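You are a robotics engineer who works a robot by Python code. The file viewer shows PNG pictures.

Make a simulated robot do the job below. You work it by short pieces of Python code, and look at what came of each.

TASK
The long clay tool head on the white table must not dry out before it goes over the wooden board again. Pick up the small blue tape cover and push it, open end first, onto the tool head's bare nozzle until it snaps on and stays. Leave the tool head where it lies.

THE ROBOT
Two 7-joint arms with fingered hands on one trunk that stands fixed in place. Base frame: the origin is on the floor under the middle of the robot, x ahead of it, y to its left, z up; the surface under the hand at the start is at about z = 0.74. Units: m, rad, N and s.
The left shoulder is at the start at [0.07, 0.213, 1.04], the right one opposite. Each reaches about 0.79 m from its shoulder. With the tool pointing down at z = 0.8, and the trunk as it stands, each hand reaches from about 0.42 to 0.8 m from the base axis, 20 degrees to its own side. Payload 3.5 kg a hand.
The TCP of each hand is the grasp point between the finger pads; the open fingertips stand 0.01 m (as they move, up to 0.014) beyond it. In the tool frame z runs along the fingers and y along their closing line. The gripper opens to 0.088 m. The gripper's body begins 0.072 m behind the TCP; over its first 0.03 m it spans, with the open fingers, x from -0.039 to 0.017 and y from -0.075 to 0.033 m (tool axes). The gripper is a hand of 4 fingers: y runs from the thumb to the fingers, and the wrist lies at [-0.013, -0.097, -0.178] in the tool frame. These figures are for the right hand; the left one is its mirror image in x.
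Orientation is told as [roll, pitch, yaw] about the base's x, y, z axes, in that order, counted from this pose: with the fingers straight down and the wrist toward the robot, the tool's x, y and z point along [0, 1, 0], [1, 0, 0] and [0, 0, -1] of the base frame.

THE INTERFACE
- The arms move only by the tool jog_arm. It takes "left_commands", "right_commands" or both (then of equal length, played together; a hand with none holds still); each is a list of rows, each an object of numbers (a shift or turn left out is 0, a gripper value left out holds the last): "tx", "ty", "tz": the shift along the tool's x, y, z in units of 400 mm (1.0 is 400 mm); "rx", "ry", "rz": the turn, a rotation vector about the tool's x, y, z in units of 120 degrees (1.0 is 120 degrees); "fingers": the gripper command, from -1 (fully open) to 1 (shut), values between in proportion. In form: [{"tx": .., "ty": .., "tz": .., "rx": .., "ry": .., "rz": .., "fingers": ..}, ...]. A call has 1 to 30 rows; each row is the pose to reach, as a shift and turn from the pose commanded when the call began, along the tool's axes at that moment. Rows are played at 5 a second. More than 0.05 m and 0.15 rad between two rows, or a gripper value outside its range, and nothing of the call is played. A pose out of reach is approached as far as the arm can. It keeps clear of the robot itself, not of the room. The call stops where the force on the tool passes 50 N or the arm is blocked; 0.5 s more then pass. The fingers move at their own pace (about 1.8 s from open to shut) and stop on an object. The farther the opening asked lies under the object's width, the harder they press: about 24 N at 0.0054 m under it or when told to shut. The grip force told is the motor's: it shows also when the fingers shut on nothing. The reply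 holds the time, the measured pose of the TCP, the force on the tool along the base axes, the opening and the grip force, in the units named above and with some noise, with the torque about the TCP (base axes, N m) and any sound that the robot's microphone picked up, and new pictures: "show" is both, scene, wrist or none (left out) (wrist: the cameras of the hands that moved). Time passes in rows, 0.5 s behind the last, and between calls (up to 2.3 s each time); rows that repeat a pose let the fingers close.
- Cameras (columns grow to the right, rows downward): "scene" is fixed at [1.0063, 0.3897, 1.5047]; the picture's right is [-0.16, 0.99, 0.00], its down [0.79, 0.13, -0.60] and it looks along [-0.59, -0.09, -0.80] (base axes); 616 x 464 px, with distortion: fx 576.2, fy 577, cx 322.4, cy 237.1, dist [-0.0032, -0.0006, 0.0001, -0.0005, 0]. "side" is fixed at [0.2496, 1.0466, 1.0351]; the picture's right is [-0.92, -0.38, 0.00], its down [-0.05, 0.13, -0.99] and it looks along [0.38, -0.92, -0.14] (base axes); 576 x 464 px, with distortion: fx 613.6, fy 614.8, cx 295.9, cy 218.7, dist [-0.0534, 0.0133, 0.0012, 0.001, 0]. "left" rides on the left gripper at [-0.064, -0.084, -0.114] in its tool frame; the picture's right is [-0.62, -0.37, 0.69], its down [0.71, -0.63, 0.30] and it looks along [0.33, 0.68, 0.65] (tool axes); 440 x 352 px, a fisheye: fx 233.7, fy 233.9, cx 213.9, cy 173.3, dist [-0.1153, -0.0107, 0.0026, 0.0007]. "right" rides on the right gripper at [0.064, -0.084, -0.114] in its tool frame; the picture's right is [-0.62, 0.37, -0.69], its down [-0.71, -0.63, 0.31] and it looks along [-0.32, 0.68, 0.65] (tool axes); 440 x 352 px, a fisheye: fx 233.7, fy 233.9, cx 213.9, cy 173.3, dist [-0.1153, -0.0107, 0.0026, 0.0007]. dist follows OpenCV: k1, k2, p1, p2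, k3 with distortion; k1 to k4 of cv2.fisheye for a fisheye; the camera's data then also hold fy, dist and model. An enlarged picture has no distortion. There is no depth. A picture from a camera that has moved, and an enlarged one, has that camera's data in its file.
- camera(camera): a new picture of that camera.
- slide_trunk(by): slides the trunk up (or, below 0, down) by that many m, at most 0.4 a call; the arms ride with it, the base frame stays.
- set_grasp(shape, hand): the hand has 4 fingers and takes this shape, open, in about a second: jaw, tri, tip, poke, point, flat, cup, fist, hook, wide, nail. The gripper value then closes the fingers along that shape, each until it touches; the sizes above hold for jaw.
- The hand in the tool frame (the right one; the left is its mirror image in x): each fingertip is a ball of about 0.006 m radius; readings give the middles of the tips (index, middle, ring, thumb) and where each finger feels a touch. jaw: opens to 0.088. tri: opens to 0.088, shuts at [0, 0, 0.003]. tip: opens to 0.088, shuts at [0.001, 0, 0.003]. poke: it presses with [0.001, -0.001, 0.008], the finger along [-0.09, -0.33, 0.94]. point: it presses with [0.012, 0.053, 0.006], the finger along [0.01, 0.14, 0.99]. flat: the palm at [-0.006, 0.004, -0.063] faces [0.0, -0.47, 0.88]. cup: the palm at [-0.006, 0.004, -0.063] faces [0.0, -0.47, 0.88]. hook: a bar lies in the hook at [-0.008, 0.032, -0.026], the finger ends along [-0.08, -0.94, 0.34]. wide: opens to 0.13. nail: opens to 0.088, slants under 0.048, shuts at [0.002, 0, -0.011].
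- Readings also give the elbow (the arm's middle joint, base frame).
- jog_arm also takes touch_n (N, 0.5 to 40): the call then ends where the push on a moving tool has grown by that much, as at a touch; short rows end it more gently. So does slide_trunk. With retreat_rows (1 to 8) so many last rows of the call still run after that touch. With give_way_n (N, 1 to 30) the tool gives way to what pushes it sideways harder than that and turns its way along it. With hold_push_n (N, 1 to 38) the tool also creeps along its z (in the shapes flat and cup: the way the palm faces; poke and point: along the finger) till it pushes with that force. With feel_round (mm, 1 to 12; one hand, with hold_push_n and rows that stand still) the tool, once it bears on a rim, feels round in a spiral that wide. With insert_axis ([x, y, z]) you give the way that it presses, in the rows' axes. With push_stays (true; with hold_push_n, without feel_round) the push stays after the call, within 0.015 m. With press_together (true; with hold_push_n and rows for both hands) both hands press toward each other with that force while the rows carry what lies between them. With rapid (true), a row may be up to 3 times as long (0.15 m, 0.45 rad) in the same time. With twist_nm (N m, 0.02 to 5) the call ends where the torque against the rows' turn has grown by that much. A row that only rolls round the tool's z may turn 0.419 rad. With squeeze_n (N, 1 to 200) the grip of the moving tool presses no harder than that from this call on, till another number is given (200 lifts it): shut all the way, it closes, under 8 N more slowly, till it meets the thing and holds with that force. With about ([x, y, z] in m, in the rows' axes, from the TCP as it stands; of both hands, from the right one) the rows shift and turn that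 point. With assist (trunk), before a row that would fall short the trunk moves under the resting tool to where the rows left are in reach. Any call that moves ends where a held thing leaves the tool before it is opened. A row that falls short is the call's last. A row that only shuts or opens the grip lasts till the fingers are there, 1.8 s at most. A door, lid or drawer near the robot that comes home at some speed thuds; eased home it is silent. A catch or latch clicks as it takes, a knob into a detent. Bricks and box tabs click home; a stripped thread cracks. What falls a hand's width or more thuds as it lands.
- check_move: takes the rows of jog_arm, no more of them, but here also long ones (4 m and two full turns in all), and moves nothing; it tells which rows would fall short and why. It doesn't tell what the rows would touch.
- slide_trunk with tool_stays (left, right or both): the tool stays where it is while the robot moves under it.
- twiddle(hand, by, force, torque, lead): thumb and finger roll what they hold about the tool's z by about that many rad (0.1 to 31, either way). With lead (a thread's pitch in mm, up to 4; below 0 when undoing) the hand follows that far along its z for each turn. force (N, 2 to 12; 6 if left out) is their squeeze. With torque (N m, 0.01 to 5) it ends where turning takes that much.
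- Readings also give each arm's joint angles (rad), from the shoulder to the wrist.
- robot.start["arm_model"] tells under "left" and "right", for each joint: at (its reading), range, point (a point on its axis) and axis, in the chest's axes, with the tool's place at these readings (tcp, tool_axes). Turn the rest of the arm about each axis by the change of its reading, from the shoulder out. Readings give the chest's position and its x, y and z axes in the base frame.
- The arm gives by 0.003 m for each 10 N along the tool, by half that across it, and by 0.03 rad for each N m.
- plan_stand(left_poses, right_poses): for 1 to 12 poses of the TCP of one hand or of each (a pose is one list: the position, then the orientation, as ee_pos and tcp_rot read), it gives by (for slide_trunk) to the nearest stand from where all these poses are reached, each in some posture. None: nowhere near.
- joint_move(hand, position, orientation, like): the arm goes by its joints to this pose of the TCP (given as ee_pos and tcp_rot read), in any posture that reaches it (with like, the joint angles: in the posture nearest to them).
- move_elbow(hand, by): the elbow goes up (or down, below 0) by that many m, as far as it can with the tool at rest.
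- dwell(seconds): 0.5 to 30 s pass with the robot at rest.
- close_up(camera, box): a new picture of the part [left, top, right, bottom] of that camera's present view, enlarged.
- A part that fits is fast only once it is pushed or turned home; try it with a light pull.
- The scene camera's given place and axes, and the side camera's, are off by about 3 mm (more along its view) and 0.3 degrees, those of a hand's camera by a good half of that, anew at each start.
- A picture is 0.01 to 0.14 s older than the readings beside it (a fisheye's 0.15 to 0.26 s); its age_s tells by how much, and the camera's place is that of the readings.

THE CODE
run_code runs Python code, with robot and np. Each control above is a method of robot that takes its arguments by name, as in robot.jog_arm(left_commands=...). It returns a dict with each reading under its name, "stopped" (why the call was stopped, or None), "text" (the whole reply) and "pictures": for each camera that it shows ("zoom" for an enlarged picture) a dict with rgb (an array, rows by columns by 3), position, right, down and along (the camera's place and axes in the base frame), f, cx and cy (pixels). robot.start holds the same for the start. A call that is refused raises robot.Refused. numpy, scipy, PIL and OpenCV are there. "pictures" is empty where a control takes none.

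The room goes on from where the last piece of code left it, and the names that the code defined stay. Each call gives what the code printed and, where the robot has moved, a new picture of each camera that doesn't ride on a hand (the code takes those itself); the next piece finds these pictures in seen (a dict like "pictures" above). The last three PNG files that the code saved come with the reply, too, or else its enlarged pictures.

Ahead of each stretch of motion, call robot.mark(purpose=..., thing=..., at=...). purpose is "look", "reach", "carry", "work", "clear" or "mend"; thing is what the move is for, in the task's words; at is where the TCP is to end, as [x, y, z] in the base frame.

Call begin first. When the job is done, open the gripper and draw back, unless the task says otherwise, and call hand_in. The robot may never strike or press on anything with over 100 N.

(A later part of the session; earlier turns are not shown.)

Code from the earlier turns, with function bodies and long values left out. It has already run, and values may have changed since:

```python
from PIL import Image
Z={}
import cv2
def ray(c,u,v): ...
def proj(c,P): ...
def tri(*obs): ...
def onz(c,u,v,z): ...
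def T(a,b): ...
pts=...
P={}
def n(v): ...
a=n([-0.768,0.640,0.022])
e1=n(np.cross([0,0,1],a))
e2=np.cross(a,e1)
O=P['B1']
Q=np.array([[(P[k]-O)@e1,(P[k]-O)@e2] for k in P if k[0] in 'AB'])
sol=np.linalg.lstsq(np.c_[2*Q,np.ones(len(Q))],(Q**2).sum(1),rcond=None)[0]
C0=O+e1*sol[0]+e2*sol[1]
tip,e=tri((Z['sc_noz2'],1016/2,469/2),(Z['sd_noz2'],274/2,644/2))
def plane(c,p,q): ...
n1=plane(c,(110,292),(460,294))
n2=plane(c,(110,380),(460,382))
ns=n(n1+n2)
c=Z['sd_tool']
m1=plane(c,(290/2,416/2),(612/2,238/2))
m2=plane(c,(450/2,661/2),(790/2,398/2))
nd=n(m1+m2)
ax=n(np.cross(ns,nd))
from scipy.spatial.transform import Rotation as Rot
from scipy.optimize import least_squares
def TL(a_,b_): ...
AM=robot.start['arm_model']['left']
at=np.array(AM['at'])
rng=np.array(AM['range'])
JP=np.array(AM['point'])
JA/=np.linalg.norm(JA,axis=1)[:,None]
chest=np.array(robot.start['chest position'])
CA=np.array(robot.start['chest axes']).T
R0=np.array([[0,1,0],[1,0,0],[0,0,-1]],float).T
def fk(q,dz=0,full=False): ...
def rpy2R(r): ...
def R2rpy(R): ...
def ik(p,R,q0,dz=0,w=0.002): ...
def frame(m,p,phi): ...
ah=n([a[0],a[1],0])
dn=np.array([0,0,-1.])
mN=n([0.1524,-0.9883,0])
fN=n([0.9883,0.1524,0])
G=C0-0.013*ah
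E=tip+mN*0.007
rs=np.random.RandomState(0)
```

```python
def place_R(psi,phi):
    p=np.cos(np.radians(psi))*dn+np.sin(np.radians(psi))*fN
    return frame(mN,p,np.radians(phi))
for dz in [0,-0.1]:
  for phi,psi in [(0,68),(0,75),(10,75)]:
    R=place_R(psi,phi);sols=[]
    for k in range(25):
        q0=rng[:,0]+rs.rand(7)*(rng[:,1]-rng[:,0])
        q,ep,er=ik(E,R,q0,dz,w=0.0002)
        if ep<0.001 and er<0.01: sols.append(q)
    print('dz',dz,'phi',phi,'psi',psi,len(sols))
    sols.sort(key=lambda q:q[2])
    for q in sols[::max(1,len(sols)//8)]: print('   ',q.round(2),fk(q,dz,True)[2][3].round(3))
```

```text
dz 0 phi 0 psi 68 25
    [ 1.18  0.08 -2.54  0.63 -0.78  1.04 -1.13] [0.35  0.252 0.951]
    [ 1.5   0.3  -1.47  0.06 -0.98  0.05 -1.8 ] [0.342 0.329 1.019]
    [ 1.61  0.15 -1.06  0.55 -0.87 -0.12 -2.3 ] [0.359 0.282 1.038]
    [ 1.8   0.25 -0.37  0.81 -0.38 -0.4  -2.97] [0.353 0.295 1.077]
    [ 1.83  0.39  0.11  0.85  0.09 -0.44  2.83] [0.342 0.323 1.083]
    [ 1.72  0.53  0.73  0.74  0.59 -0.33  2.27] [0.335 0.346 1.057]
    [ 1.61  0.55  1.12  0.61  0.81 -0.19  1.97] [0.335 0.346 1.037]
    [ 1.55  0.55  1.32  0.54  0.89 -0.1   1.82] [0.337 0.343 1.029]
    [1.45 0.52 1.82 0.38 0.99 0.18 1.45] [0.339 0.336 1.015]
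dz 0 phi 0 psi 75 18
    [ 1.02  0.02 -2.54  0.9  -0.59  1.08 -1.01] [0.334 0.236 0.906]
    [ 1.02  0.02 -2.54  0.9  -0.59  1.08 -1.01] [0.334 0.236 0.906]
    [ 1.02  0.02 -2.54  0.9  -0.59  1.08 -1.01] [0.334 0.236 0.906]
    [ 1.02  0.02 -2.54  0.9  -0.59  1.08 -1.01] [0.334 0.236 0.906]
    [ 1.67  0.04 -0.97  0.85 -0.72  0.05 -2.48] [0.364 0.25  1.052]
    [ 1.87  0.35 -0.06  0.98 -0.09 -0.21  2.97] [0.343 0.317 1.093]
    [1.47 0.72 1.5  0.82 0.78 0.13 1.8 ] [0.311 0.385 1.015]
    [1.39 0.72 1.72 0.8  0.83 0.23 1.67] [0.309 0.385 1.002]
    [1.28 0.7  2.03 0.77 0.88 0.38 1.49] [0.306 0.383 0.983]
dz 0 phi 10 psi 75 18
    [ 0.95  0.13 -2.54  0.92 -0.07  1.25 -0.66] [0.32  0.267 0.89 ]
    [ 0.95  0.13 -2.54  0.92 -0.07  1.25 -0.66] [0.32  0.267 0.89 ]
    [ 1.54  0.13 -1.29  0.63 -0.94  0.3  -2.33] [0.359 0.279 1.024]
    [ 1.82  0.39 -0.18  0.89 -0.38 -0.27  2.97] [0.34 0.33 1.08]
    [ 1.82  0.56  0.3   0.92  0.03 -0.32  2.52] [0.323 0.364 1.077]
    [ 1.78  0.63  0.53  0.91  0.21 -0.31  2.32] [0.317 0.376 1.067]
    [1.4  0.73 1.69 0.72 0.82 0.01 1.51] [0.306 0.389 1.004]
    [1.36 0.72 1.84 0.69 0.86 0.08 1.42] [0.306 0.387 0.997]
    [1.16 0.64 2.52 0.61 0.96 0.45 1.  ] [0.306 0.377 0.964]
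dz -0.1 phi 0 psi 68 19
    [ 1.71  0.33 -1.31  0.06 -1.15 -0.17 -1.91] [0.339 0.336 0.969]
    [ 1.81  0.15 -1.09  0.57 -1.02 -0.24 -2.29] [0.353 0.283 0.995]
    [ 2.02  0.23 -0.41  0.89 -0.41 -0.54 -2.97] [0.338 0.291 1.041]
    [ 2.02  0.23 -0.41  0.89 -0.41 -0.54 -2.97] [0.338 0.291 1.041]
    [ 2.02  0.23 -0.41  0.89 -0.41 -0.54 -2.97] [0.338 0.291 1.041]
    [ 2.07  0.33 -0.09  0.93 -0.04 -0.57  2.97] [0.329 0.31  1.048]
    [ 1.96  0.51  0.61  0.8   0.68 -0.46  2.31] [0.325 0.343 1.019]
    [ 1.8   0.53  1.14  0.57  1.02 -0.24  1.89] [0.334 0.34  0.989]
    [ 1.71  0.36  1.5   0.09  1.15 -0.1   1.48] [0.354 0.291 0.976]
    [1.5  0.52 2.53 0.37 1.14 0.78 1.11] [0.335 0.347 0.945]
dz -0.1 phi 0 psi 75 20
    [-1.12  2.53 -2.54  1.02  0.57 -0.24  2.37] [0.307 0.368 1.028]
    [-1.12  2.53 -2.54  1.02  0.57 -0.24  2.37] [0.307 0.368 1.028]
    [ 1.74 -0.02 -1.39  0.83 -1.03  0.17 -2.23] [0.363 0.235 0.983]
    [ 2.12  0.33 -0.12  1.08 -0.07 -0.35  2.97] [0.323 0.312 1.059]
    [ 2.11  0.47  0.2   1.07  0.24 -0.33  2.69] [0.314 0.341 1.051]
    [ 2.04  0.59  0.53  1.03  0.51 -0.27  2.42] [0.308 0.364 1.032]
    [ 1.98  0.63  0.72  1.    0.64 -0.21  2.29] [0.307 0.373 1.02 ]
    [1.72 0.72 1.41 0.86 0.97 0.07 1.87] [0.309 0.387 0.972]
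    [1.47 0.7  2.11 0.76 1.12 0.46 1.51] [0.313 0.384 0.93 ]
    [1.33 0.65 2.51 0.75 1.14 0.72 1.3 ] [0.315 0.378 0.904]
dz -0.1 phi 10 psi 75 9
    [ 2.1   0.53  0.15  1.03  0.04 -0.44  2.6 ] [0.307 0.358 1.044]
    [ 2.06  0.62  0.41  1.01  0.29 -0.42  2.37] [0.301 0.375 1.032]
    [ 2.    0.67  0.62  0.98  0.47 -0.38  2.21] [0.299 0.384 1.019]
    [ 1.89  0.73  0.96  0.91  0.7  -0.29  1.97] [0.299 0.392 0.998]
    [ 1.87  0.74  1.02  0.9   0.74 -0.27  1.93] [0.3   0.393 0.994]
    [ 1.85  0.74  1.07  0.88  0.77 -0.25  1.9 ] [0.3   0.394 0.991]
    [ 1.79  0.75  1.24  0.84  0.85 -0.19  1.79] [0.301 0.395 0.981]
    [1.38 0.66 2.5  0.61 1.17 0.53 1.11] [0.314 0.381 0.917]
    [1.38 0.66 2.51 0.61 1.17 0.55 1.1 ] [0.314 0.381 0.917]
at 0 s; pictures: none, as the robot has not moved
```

```python
robot.mark(purpose='reach',thing='small blue tape cover',at=[round(float(x),3) for x in G])
r=robot.set_grasp(shape='tip',hand='left');print(r['text'])
Z['sd_h']=robot.close_up(camera='side',box=[376,20,576,200])['pictures']['zoom']
Z['sc_h']=robot.close_up(camera='scene',box=[400,0,530,110])['pictures']['zoom']
Z['l0']=robot.camera(camera='left')['pictures']['left']
for k in ['sd_h','sc_h','l0']:
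    im=Z[k]['rgb']
    Image.fromarray(im).resize((im.shape[1]*2,im.shape[0]*2),Image.LANCZOS).save(k+'.png')
```

```text
clock: 0.9
left_ee_pos: [0.3264, 0.451, 0.9945]
left_tcp_rot: [-0.003, 0.001, 0.0]
left_force: [-0.2, -0.1, -0.4]
left_wrist_torque: [0.04, 0.01, 0.01]
left_opening: 0.0878
left_grip_force: 0.0
left_shape: tip
left_fingertips: [[-0.0013, 0.0484, 0.0019], [0.0071, -0.0028, -0.0355], [0.0213, -0.0071, -0.0418], [-0.0003, -0.05, 0.0007]]
left_joint angles: [2.944, 0.047, -1.295, 2.15, -0.904, -0.443, -0.674]
left_elbow: [0.1356, 0.2543, 1.3277]
right_ee_pos: [0.553, 0.0887, 1.002]
right_tcp_rot: [-0.001, 0.0, -0.001]
right_force: [0.1, -0.2, 0.2]
right_wrist_torque: [0.02, 0.01, 0.02]
right_opening: 0.0879
right_grip_force: 0.1
right_shape: jaw
right_fingertips: [[0.005, 0.0489, 0.0024], [-0.0093, 0.0499, 0.0035], [-0.0232, 0.0508, 0.0001], [-0.0001, -0.0498, 0.0001]]
right_joint angles: [2.34, -0.262, 1.107, 1.084, 1.178, -0.332, -0.187]
right_elbow: [0.2772, -0.1122, 1.226]
trunk travel left (down, up): [-0.603, 0.237]
chest position: [0.0029, 0.0021, 1.0398]
chest axes: [[1.0, 0.0, -0.0024], [0.0, 1.0, -0.0017], [0.0024, 0.0017, 1.0]]
at 1 s; pictures: scene, side, sd_h.png, sc_h.png, l0.png
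```

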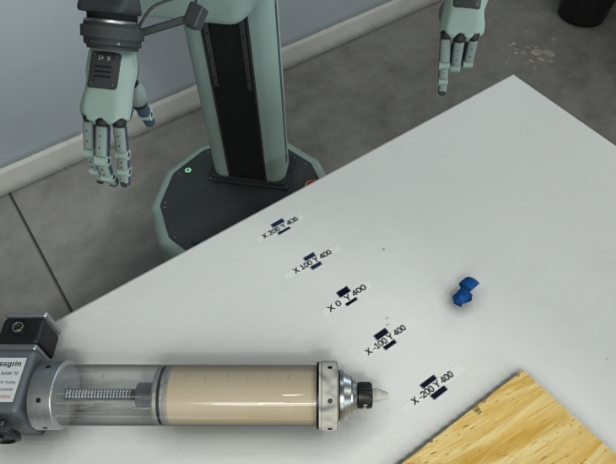

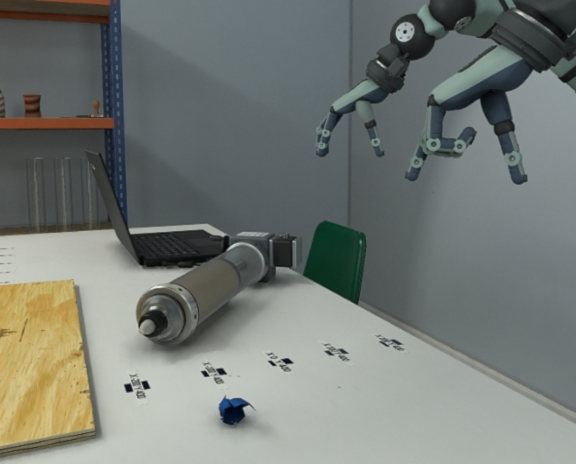

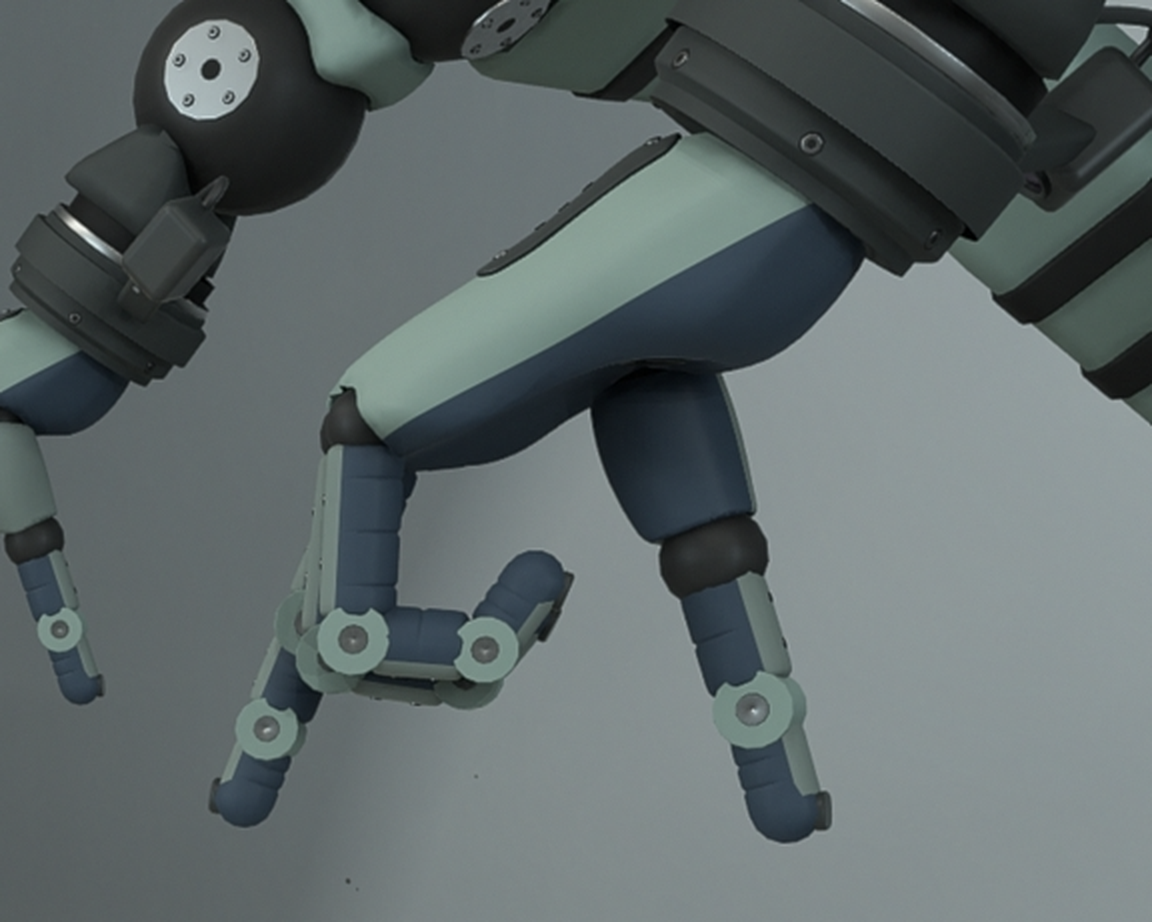

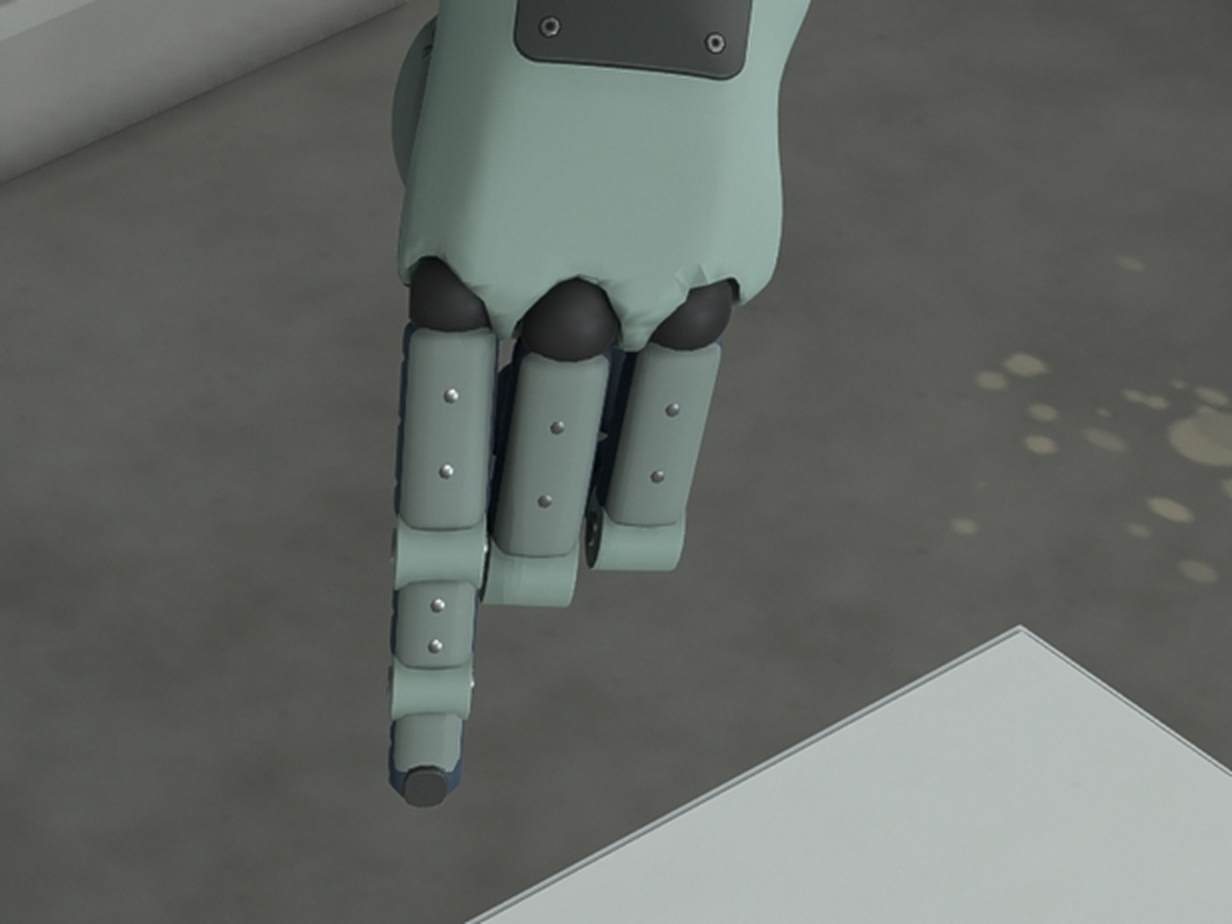

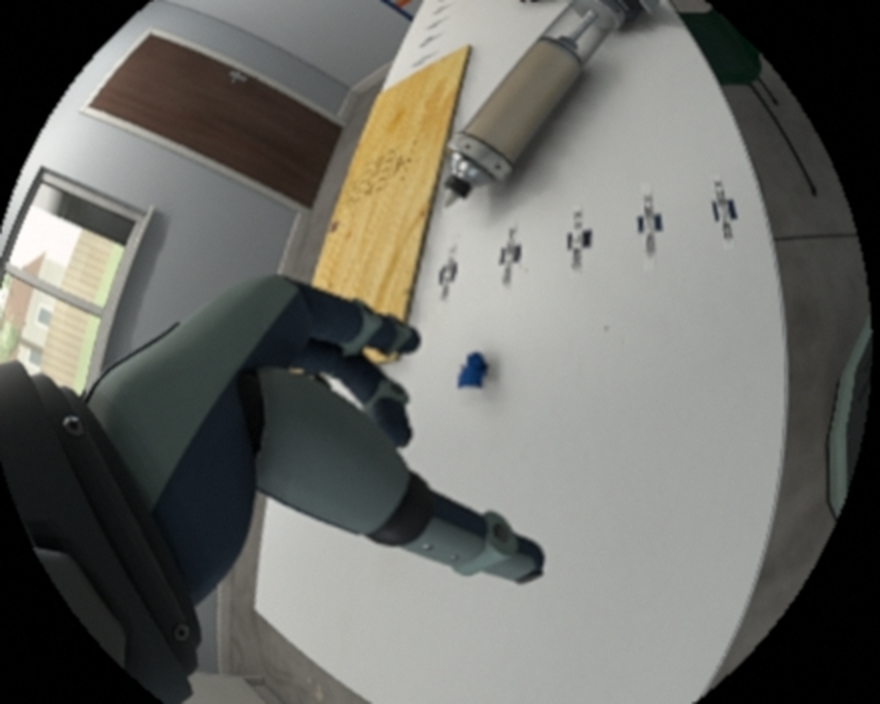

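```python
def pose(r): return np.array(r['left_ee_pos']),rpy2R(r['left_tcp_rot'])
p0,Rc=pose(r)
tips=np.array(r['left_fingertips'])@Rc.T+p0
print(proj(Z['sd_h'],tips)*2,proj(Z['sc_h'],tips)*2,proj(Z['l0'],tips)*2)
def onx(c,u,v,x,p0,Rc):
    o,d=ray(c,u,v);o=Rc.T@(o-p0);d=Rc.T@d
    return o+d*(x-o[0])/d[0]
for nm,u,v,x in [('mid pip low',330,693,.012),('mid pip back',296,660,.012),('mid dip low',468,710,.012),('ring pip low',353,673,.028),('ring dip low',486,682,.028),('knuckle',321,430,.028),('idx tip',247,796,-.001),('thumb tip',783,808,0),('flange',652,100,.013)]:
    print(nm,onx(Z['sd_h'],u/2,v/2,x,p0,Rc))
print('cover in wrist cam',proj(Z['l0'],[G,tip])*2)

CMD={'p':p0.copy(),'R':Rc.copy()}
def rows_from(poses,fingers=None,base=None):
    pb,Rb=base if base is not None else (CMD['p'],CMD['R'])
    rows=[]
    for i,(p,R) in enumerate(poses):
        t=Rb.T@(p-pb)/0.4;rv=Rot.from_matrix(Rb.T@R).as_rotvec()/np.radians(120)
        d=dict(zip(['tx','ty','tz','rx','ry','rz'],map(float,np.r_[t,rv])))
        if fingers is not None:
            f=fingers[i] if hasattr(fingers,'__len__') else fingers
            if f is not None: d['fingers']=float(f)
        rows.append(d)
    return rows
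def slerp(Ra,Rb,s): return Ra@Rot.from_rotvec(s*Rot.from_matrix(Ra.T@Rb).as_rotvec()).as_matrix()
def bez(ctrl,s):
    c=[np.array(x,float) for x in ctrl]
    while len(c)>1: c=[c[i]*(1-s)+c[i+1]*s for i in range(len(c)-1)]
    return c[0]
def ease(s): return 0.35*s+0.65*(3*s*s-2*s**3)
def steps(poses,base=None):
    pb,Rb=base if base is not None else (CMD['p'],CMD['R'])
    L=[(pb,Rb)]+list(poses)
    return max(np.linalg.norm(L[i+1][0]-L[i][0]) for i in range(len(poses))),max(Rot.from_matrix(L[i][1].T@L[i+1][1]).magnitude() for i in range(len(poses)))
def fing(w): return 1-2*w/0.088
PHI=8
Rg=frame(ah,dn,np.radians(PHI))
Pg=G-Rg[:,2]*0.002
pre=Pg+np.array([0,0,0.045])
N=14
path=[(bez([p0,p0+(pre-p0)*[0.55,0.55,0.15],pre+[0,0,0.07],pre],ease((i+1)/N)),slerp(Rc,Rg,min(1,ease((i+1)/(N-1))))) for i in range(N)]
print(steps(path),Pg)
print(robot.check_move(left_commands=rows_from(path+[(Pg,Rg)]))['text'])
```

```text
[[231.9661 804.9189]
 [504.4967 611.7974]
 [520.2088 577.205 ]
 [769.441  812.7816]] [[403.8766 814.9296]
 [507.308  429.0274]
 [604.7815 387.8903]
 [432.2647 438.4569]] [[411.3507 338.8991]
 [361.8168 431.1983]
 [322.2553 468.3753]
 [527.3484 554.4713]]
mid pip low [ 0.012   0.0277 -0.0205]
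mid pip back [ 0.012   0.0342 -0.0265]
mid dip low [ 0.012   0.0024 -0.0177]
ring pip low [ 0.028   0.0208 -0.0247]
ring dip low [ 0.028  -0.0027 -0.0233]
knuckle [ 0.028   0.0278 -0.0681]
idx tip [-0.001   0.0454  0.0001]
thumb tip [ 0.     -0.0523 -0.0003]
flange [ 0.013  -0.0255 -0.1245]
cover in wrist cam [[476.4038 366.6032]
 [445.3784 207.0573]]
(np.float64(0.03177852071047879), 0.09025209721389973) [0.5376 0.525  0.7571]
every row is in reach
left fingertips at the last pose, as now bent (base frame): [[0.568, 0.562, 0.756], [0.533, 0.524, 0.794], [0.521, 0.529, 0.803], [0.504, 0.487, 0.757]]
at 1 s; pictures: scene, side
```

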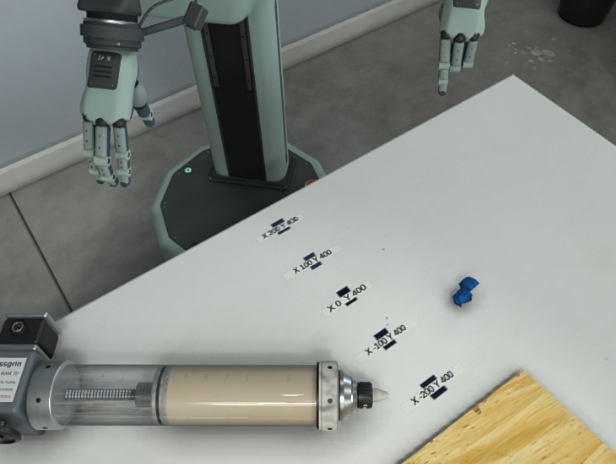

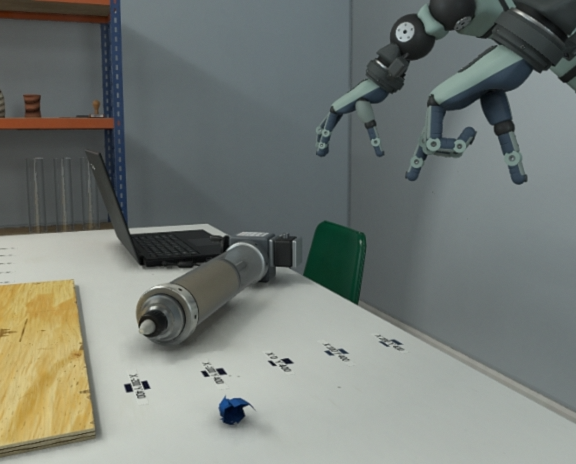

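```python
def go(poses,fingers=None,**kw):
    rows=rows_from(poses,fingers)
    r=robot.jog_arm(left_commands=rows,**kw)
    if r['stopped'] is None: CMD['p'],CMD['R']=poses[-1][0].copy(),poses[-1][1].copy()
    else: print('STOPPED',r['stopped'])
    p,R=pose(r)
    print('\n'.join(l for l in r['text'].split('\n') if not l.startswith(('right','chest axes','trunk'))))
    print('err mm',(p-poses[-1][0])*1000,'rot',Rot.from_matrix(R@poses[-1][1].T).as_rotvec())
    return r
def zoom(name,cam,P,w,h=None,gamma=1,up=2,save=True):
    c=robot.start['pictures'][cam]
    u,v=proj(c,P)[0];h=h or w*0.78
    H,W=c['rgb'].shape[:2]
    box=[int(max(0,u-w/2)),int(max(0,v-h/2)),int(min(W,u+w/2)),int(min(H,v+h/2))]
    Z[name]=robot.close_up(camera=cam,box=box)['pictures']['zoom']
    if save: show(name,gamma,up)
def show(name,gamma=1,up=2,marks=None):
    im=(255*(Z[name]['rgb']/255.)**gamma).astype(np.uint8)
    im=np.array(Image.fromarray(im).resize((im.shape[1]*up,im.shape[0]*up),Image.LANCZOS))
    if marks is not None:
        for u,v in (proj(Z[name],marks)+.5)*up-.5: cv2.drawMarker(im,(int(round(u)),int(round(v))),(255,0,0),cv2.MARKER_CROSS,12,1)
    Image.fromarray(im).save(name+'.png')
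off0=np.array([0.002,-0.002,-0.002])
pre=Pg+off0+np.array([0,0,0.04])
path=[(bez([p0,p0+(pre-p0)*[0.55,0.55,0.15],pre+[0,0,0.07],pre],ease((i+1)/N)),slerp(Rc,Rg,min(1,ease((i+1)/(N-1))))) for i in range(N)]
robot.mark(purpose='reach',thing='small blue tape cover',at=[round(float(x),3) for x in Pg+off0])
r=go(path,fing(0.046))
p1,R1=pose(r);tips=np.array(r['left_fingertips'])@R1.T+p1
zoom('a_sc','scene',G+[0,0,0.025],100,save=False);zoom('a_sd','side',G+[0,0,0.03],130,save=False)
show('a_sc',.7,2,tips[[0,3]]);show('a_sd',.7,2,tips[[0,3]])
Z['a_l']=robot.close_up(camera='left',box=[170,130,320,250])['pictures']['zoom']
show('a_l',.7,2,np.r_[tips[[0,3]],[P[k] for k in ['A0','B0','A4','spk','spk2','spk3']]])
```

```text
clock: 4.8
left_ee_pos: [0.5387, 0.5234, 0.7953]
left_tcp_rot: [0.14, -0.002, 0.872]
left_force: [-0.6, -1.0, 0.6]
left_wrist_torque: [-0.01, -0.02, 0.03]
left_opening: 0.0451
left_grip_force: 0.1
left_shape: tip
left_fingertips: [[0.0006, 0.0288, 0.0027], [0.0056, -0.0035, -0.0392], [0.021, -0.0065, -0.0459], [0.0, -0.0291, 0.0029]]
left_joint angles: [2.021, 0.044, -0.777, 1.468, -0.209, -0.147, 0.658]
left_elbow: [0.3424, 0.2445, 1.1494]
left joints allow a turn about the tool's z of: [1.396, -1.396]
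chest position: [0.0031, 0.0017, 1.0381]
err mm [-0.9156  0.3978  0.2465] rot [ 0.0018 -0.001  -0.0041]
at 5 s; pictures: scene, side, a_sc.png, a_sd.png, a_l.png
```

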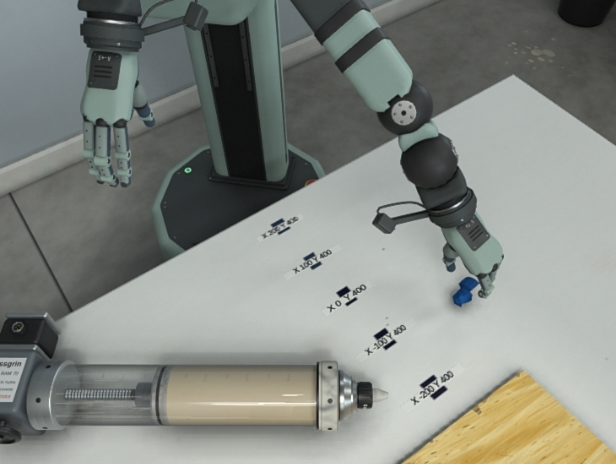

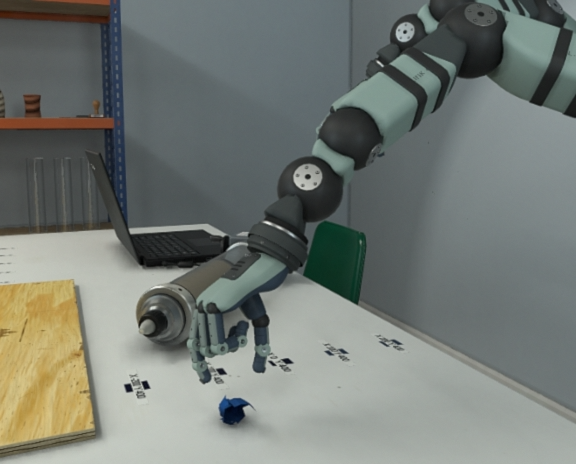

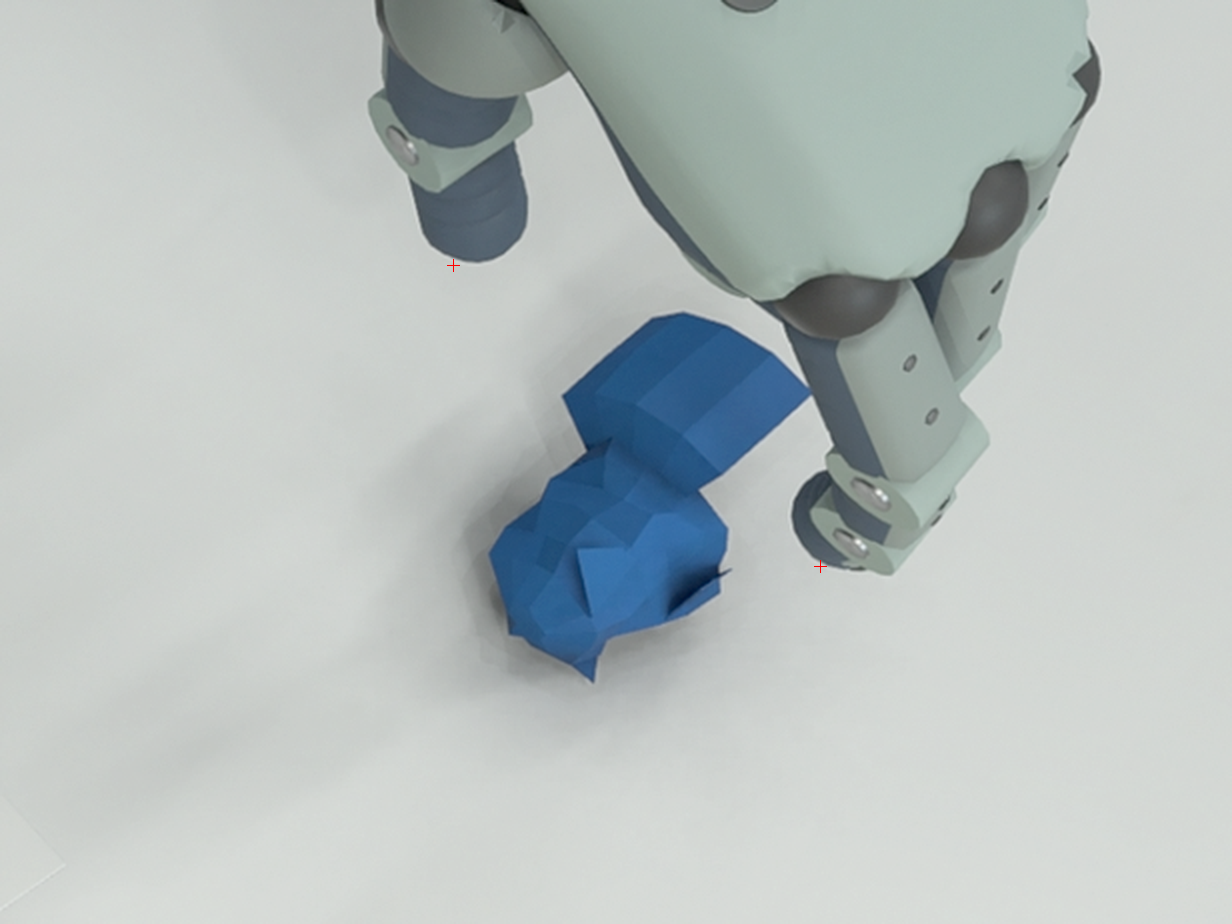

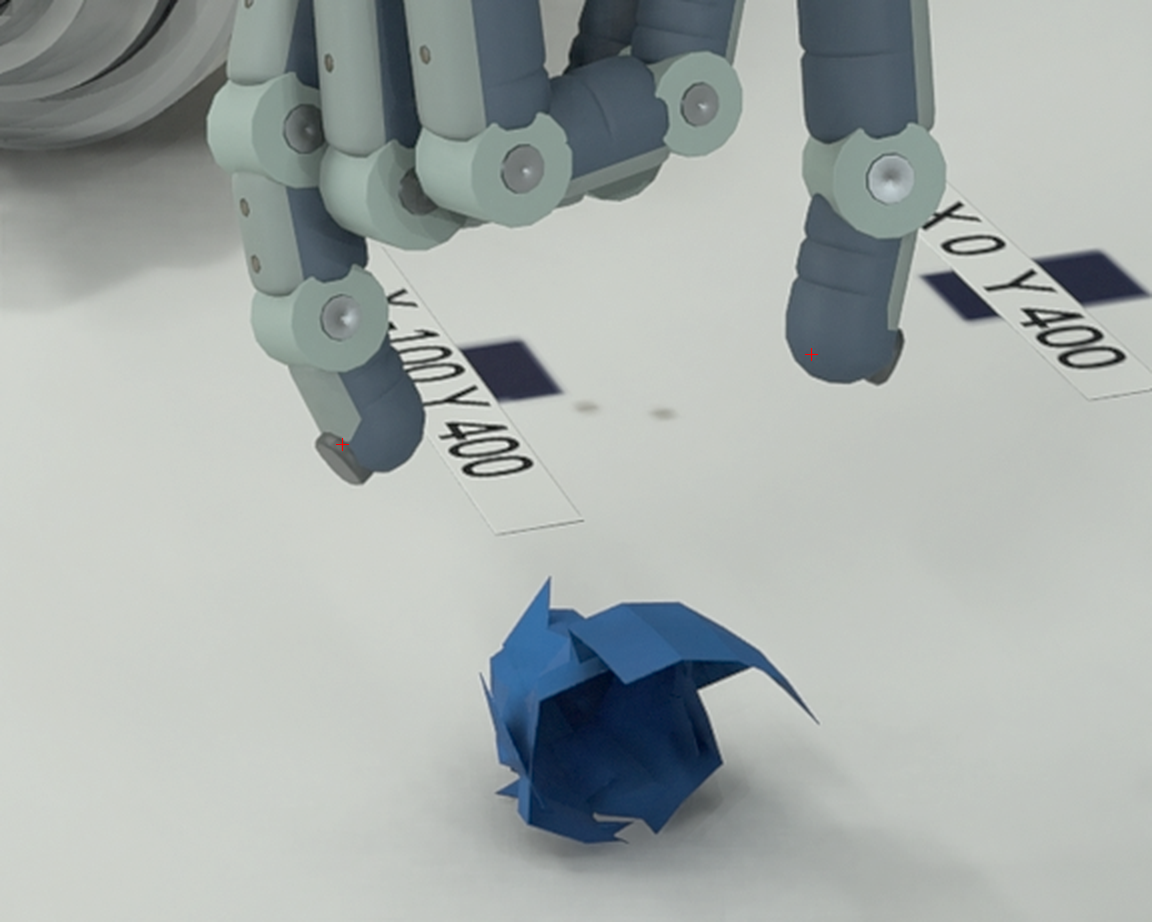

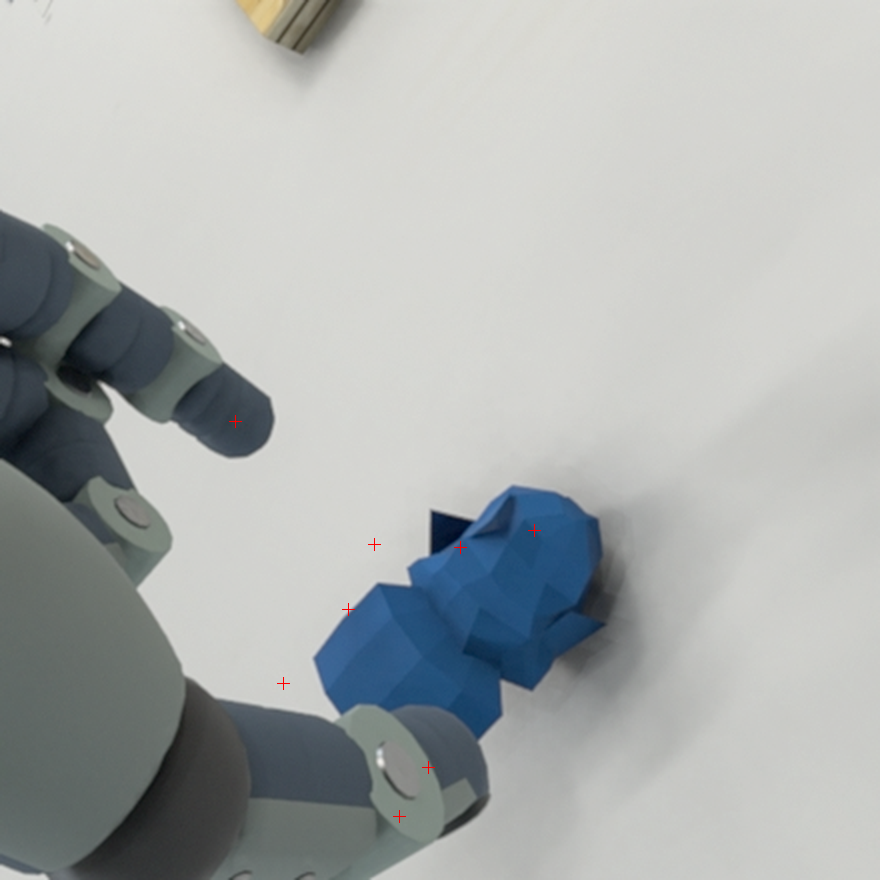

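```python
def U(p): return (p[0]/2-.25,p[1]/2-.25)
it,e=tri((Z['a_sc'],*U((845,517))),(Z['a_sd'],*U((374,420))));print(tips[0]-it,e)
tt,e=tri((Z['a_sc'],*U((474,209))),(Z['a_sd'],*U((840,329))));print(tips[3]-tt,e)
# bundle adjustment
OBS=[]  # (camera kind, picture, uv, point name, sigma mm)
KNOWN={}
def add(kind,pic,uv,name,s=0.3,raw=False): OBS.append((kind,Z[pic],uv if raw else U(uv),name,s))
for k in ['A0','A1','B0','B1','B2','spk','spk2','spk3','rim1','rim0']:
    add('sc','sc_cap2',pts[k][0],k,.2);add('sd','sd_cap2',pts[k][1],k,.2)
for k,uv in {'A0':(314,657),'B0':(379,583),'spk2':(431,510),'rim1':(409,567),'spk':(513,496)}.items(): add('l','a_l',uv,k,.3)
KNOWN['i1']=tips[0];KNOWN['t1']=tips[3]
add('sc','a_sc',(845,517),'i1',.6);add('sd','a_sd',(374,420),'i1',.6);add('l','a_l',(234,418),'i1',.6)
add('sc','a_sc',(474,209),'t1',.6);add('sd','a_sd',(840,329),'t1',.6);add('l','a_l',(432,762),'t1',.8)
t0=np.array([[-0.0013,0.0484,0.0019],[-0.0003,-0.05,0.0007]])@Rc.T+p0
KNOWN['i0']=t0[0];KNOWN['t0']=t0[1]
add('sd','sd_h',(247,796),'i0',.6);add('sd','sd_h',(783,808),'t0',.6);add('sc','sc_h',(425,772),'i0',.8)
add('sc','sc_noz2',(1016,469),'tip',.2);add('sd','sd_noz2',(274,644),'tip',.2)
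for i,(a_,b_) in enumerate([((625,69),(1016,554)),((675,123),(928,568)),((96,432),(816,281)),((1063,488),(306,692)),((1119,547),(209,708)),((518,892),(189,385))]):
    add('sc','sc_lab',a_,'L%d'%i,.3);add('sd','sd_lab',b_,'L%d'%i,.3)
def corr(c,x):
    B=np.c_[c['right'],c['down'],c['along']];B2=B@Rot.from_rotvec(x[3:]).as_matrix()
    d=dict(c);d['position']=c['position']+B@x[:3];d['right'],d['down'],d['along']=B2.T
    return d
KIND=['sc','sd','l']
def bundle(verbose=True):
    names=sorted({o[3] for o in OBS})
    X0=np.array([KNOWN[k] if k in KNOWN else tri(*[(o[1],*o[2]) for o in OBS if o[3]==k])[0] for k in names])
    sig=np.array([[.003,.003,.006,.005,.005,.005]]*2+[[.0017,.0017,.003,.003,.003,.003]])
    def f(x):
        C=x[:18].reshape(3,6);X=X0+x[18:].reshape(-1,3);res=list((C/sig).ravel())
        for kind,c,uv,nm,s in OBS:
            cc=corr(c,C[KIND.index(kind)]);Pt=X[names.index(nm)]
            res+=list((proj(cc,Pt)[0]-uv)/c['f']*np.linalg.norm(Pt-c['position'])*1000/s)
        for k in KNOWN:
            if k in names: res+=list((X[names.index(k)]-KNOWN[k])/0.0005)
        return np.array(res)
    s=least_squares(f,np.zeros(18+3*len(names)),x_scale=1e-3)
    C=s.x[:18].reshape(3,6);X=dict(zip(names,X0+s.x[18:].reshape(-1,3)))
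    if verbose:
        print(C*1000);rr=s.fun[18:18+2*len(OBS)].reshape(-1,2)
        print([(o[0],o[3],np.round(q*o[4],1).tolist()) for o,q in zip(OBS,rr) if np.abs(q).max()>1.3])
    return dict(zip(KIND,C)),X
CC,X=bundle()
for k in ['A0','B0','B1','spk','spk3']: print(k,X[k],(X[k]-P[k])*1000)
print('tip',X['tip'],'table',[X['L%d'%i][2].round(4) for i in range(6)])
```

```text
[ 0.0051 -0.0019 -0.0042] [0.32, 0.32]
[ 0.0052 -0.0018 -0.0047] [0.4, 0.4]
[[-2.0565  2.9964  0.2082 -4.2464 -1.184  -0.6781]
 [-0.7603  1.4811 -2.7362 -0.0583 -4.1156 -1.0598]
 [ 0.5419  2.5273  9.5729  1.9384  0.2142 -0.7958]]
[('sc', 'B0', [0.4, -0.3]), ('sc', 'spk', [-0.3, 0.4]), ('sd', 'spk', [-0.4, -0.2]), ('sc', 'spk2', [-0.7, 0.4]), ('sd', 'spk2', [0.3, 0.2]), ('sc', 'rim1', [0.3, -0.5]), ('l', 'A0', [0.5, -0.0]), ('l', 'B0', [1.0, -0.7]), ('l', 'spk2', [-1.9, -0.1]), ('l', 'rim1', [1.0, -0.7]), ('l', 'spk', [-0.6, 1.4]), ('l', 'i1', [-0.3, -1.0]), ('l', 't1', [0.4, 1.7])]
A0 [0.5235 0.5477 0.7682] [ 5.0439 -1.9705 -4.3757]
B0 [0.5368 0.5367 0.7678] [ 4.8925 -1.7737 -4.2226]
B1 [0.5329 0.5312 0.7691] [ 5.17   -2.1211 -4.4261]
spk [0.5496 0.5191 0.7647] [ 5.7872 -2.3325 -4.3801]
spk3 [0.553  0.5262 0.7399] [ 5.2408 -1.9873 -4.6523]
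tip [0.7232 0.4279 0.7825] table [np.float64(0.7396), np.float64(0.7397), np.float64(0.7397), np.float64(0.7396), np.float64(0.7397), np.float64(0.7395)]
at 5 s; pictures: none, as the robot has not moved
```

```python
OBS=[o for o in OBS if not (o[0]=='l' and o[3] in('spk','spk2','rim1'))]
CC,X=bundle()
off=np.mean([X[k]-P[k] for k in ['A0','A1','B0','B1','B2']],0);print(off)
C1=C0+off
G=C1-0.0115*a
Pg=G-Rg[:,2]*0.003+np.array([0.0005,-0.0002,-0.0002])
print(G,Pg)
robot.mark(purpose='reach',thing='small blue tape cover',at=[round(float(x),3) for x in Pg])
ps=CMD['p'].copy()
path=[(bez([ps,Pg+[0,0,0.025],Pg],ease((i+1)/5)),Rg) for i in range(5)]
r=go(path,[fing(0.046)]*3+[fing(0.04)]*2)
p1,R1=pose(r);tips=np.array(r['left_fingertips'])@R1.T+p1
zoom('b_sc','scene',G-off,80,gamma=.7);zoom('b_sd','side',G-off,90,gamma=.7)
Z['b_l']=robot.close_up(camera='left',box=[170,130,320,280])['pictures']['zoom'];show('b_l',.7)
```

```text
[[-1.2558  2.1401  2.5379 -5.3212 -0.9704 -1.3748]
 [-1.1907  0.5862 -2.6396 -2.0341 -3.2334 -1.7156]
 [ 0.1994  0.0918 -0.0031  0.5261  0.722  -0.232 ]]
[]
[ 0.0046 -0.0016 -0.0046]
[0.5409 0.5245 0.7502] [0.5417 0.524  0.753 ]
clock: 6.2
left_ee_pos: [0.5414, 0.5238, 0.754]
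left_tcp_rot: [0.14, -0.002, 0.872]
left_force: [-0.3, -0.2, -0.4]
left_wrist_torque: [-0.01, -0.02, 0.0]
left_opening: 0.0386
left_grip_force: 0.1
left_shape: tip
left_fingertips: [[-0.0003, 0.0257, 0.003], [0.0072, -0.0033, -0.0409], [0.0216, -0.0057, -0.0467], [-0.0003, -0.0273, 0.0029]]
left_joint angles: [1.922, 0.073, -0.731, 1.415, -0.168, -0.099, 0.693]
left_elbow: [0.3537, 0.2526, 1.1194]
left joints allow a turn about the tool's z of: [1.222, -1.222]
chest position: [0.0031, 0.0018, 1.0381]
err mm [-0.2886 -0.2479  1.0195] rot [ 0.0018 -0.001  -0.0041]
at 6 s; pictures: scene, side, b_sc.png, b_sd.png, b_l.png
```

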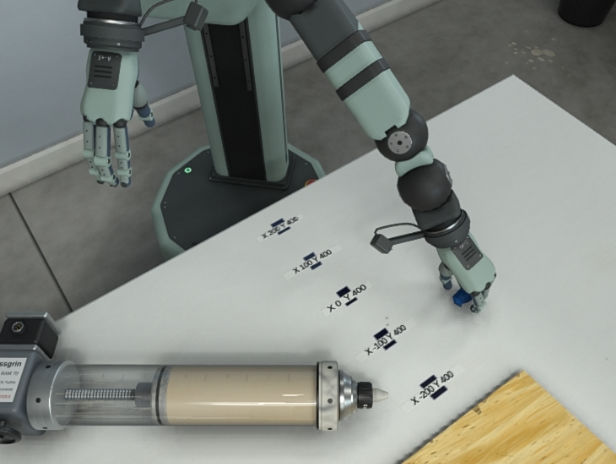

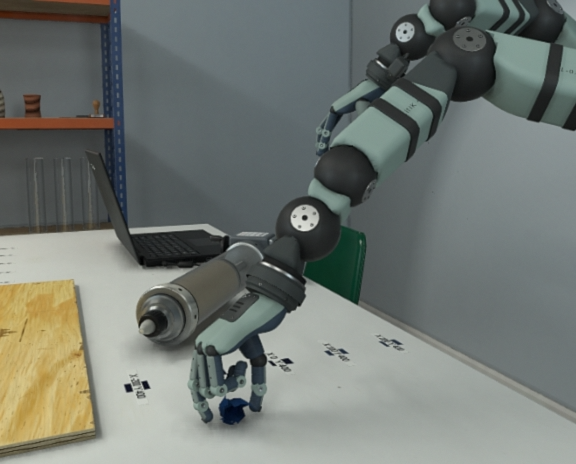

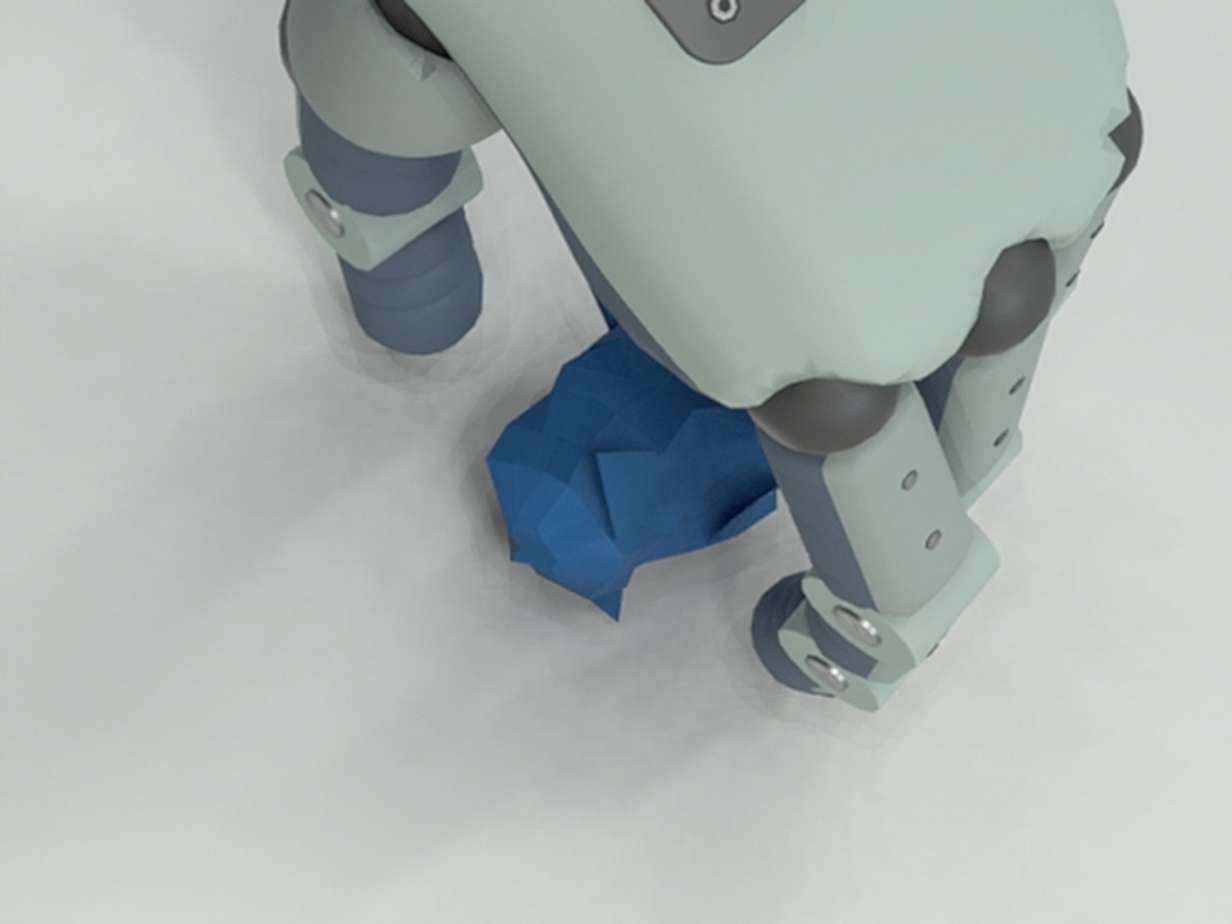

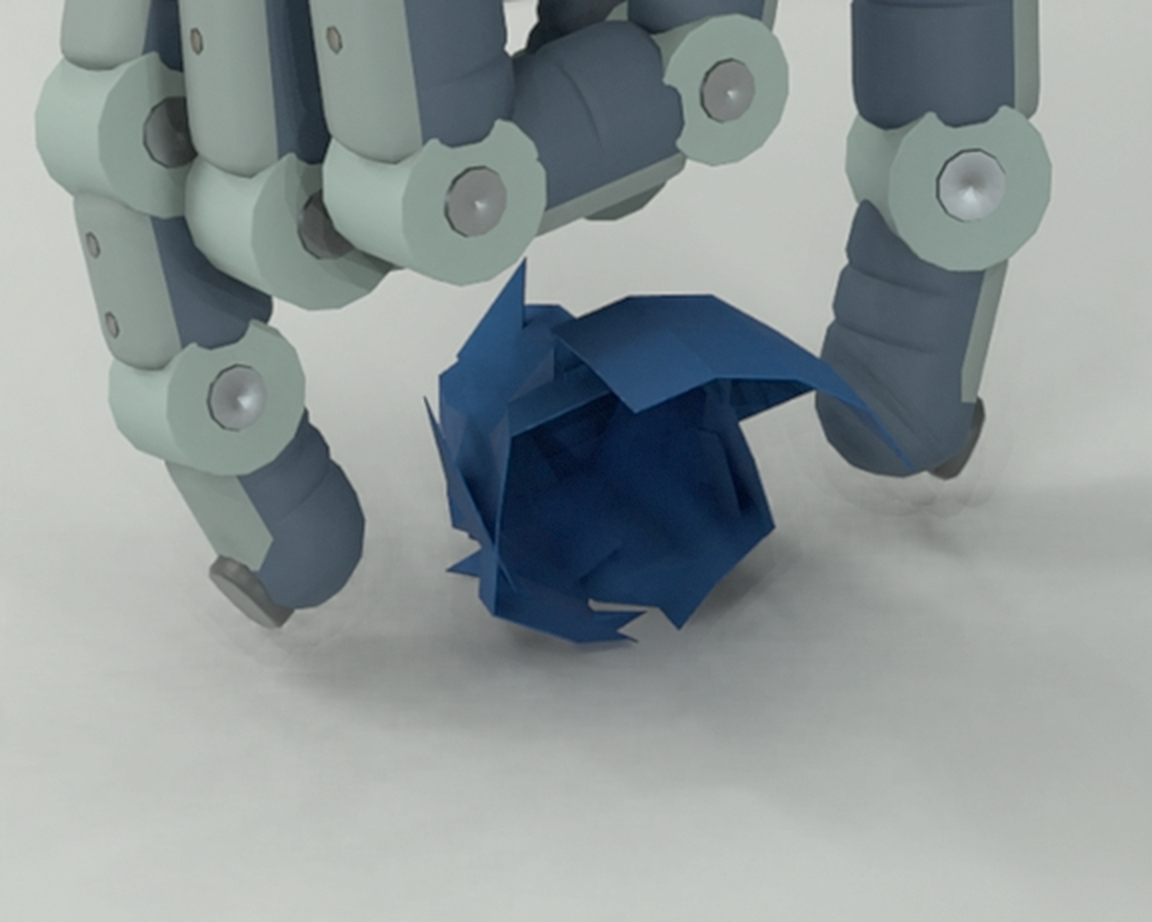

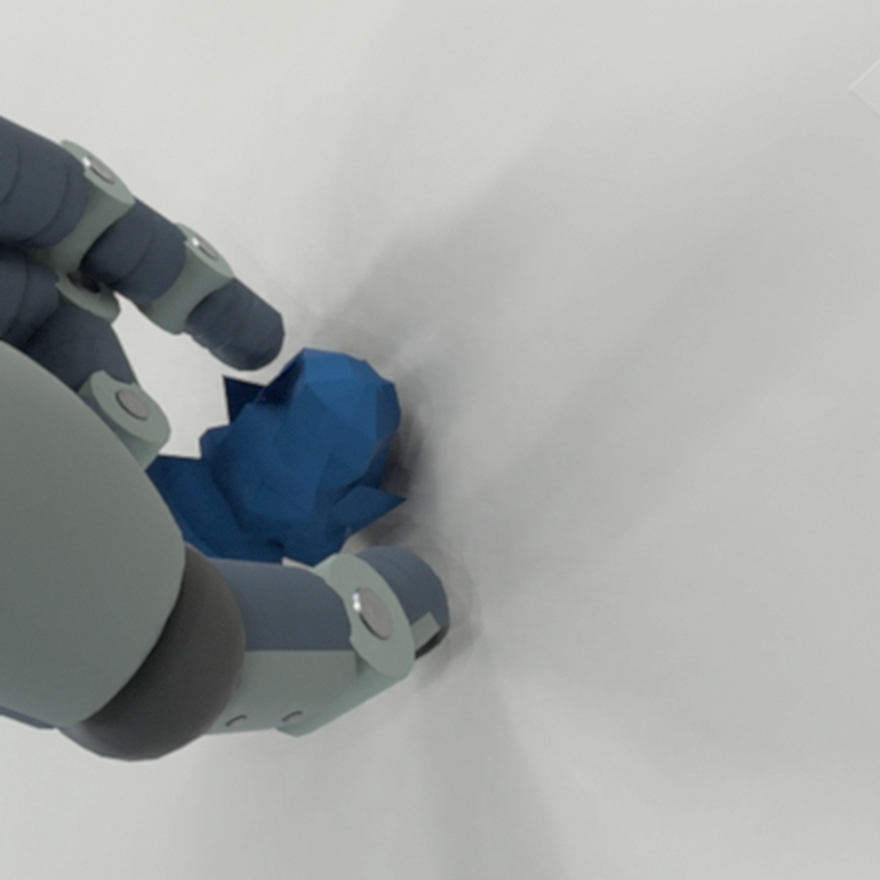

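```python
r=go([(CMD['p'],CMD['R'])],1.0,squeeze_n=12)
zoom('b_sc','scene',G-off,80,gamma=.7);zoom('b_sd','side',G-off,70,gamma=.6)
Z['b_l']=robot.close_up(camera='left',box=[180,160,280,260])['pictures']['zoom'];show('b_l',.6)
```

```text
clock: 7.7
left_ee_pos: [0.5414, 0.5237, 0.7543]
left_tcp_rot: [0.14, -0.002, 0.872]
left_force: [0.0, -0.3, -0.6]
left_mean force: [-0.07, -0.1, 0.24]
left_wrist_torque: [-0.02, 0.02, -0.03]
left_opening: 0.0097
left_grip_force: 10.5
left_shape: tip
left_fingertips: [[-0.0001, 0.0116, 0.0039], [0.0072, -0.0033, -0.0409], [0.0216, -0.0057, -0.0467], [-0.0007, -0.0127, 0.0029]]
left_touch: [[0.0001, 0.0085, 0.0032], -, -, [0.0005, -0.0076, 0.0026]]
left_joint angles: [1.922, 0.073, -0.731, 1.415, -0.168, -0.099, 0.693]
left_elbow: [0.3516, 0.2533, 1.1206]
left joints allow a turn about the tool's z of: [1.222, -1.222]
chest position: [0.0031, 0.0017, 1.0381]
err mm [-0.2886 -0.3479  1.3195] rot [ 0.0018 -0.001  -0.0041]
at 8 s; pictures: scene, side, b_sc.png, b_sd.png, b_l.png
```

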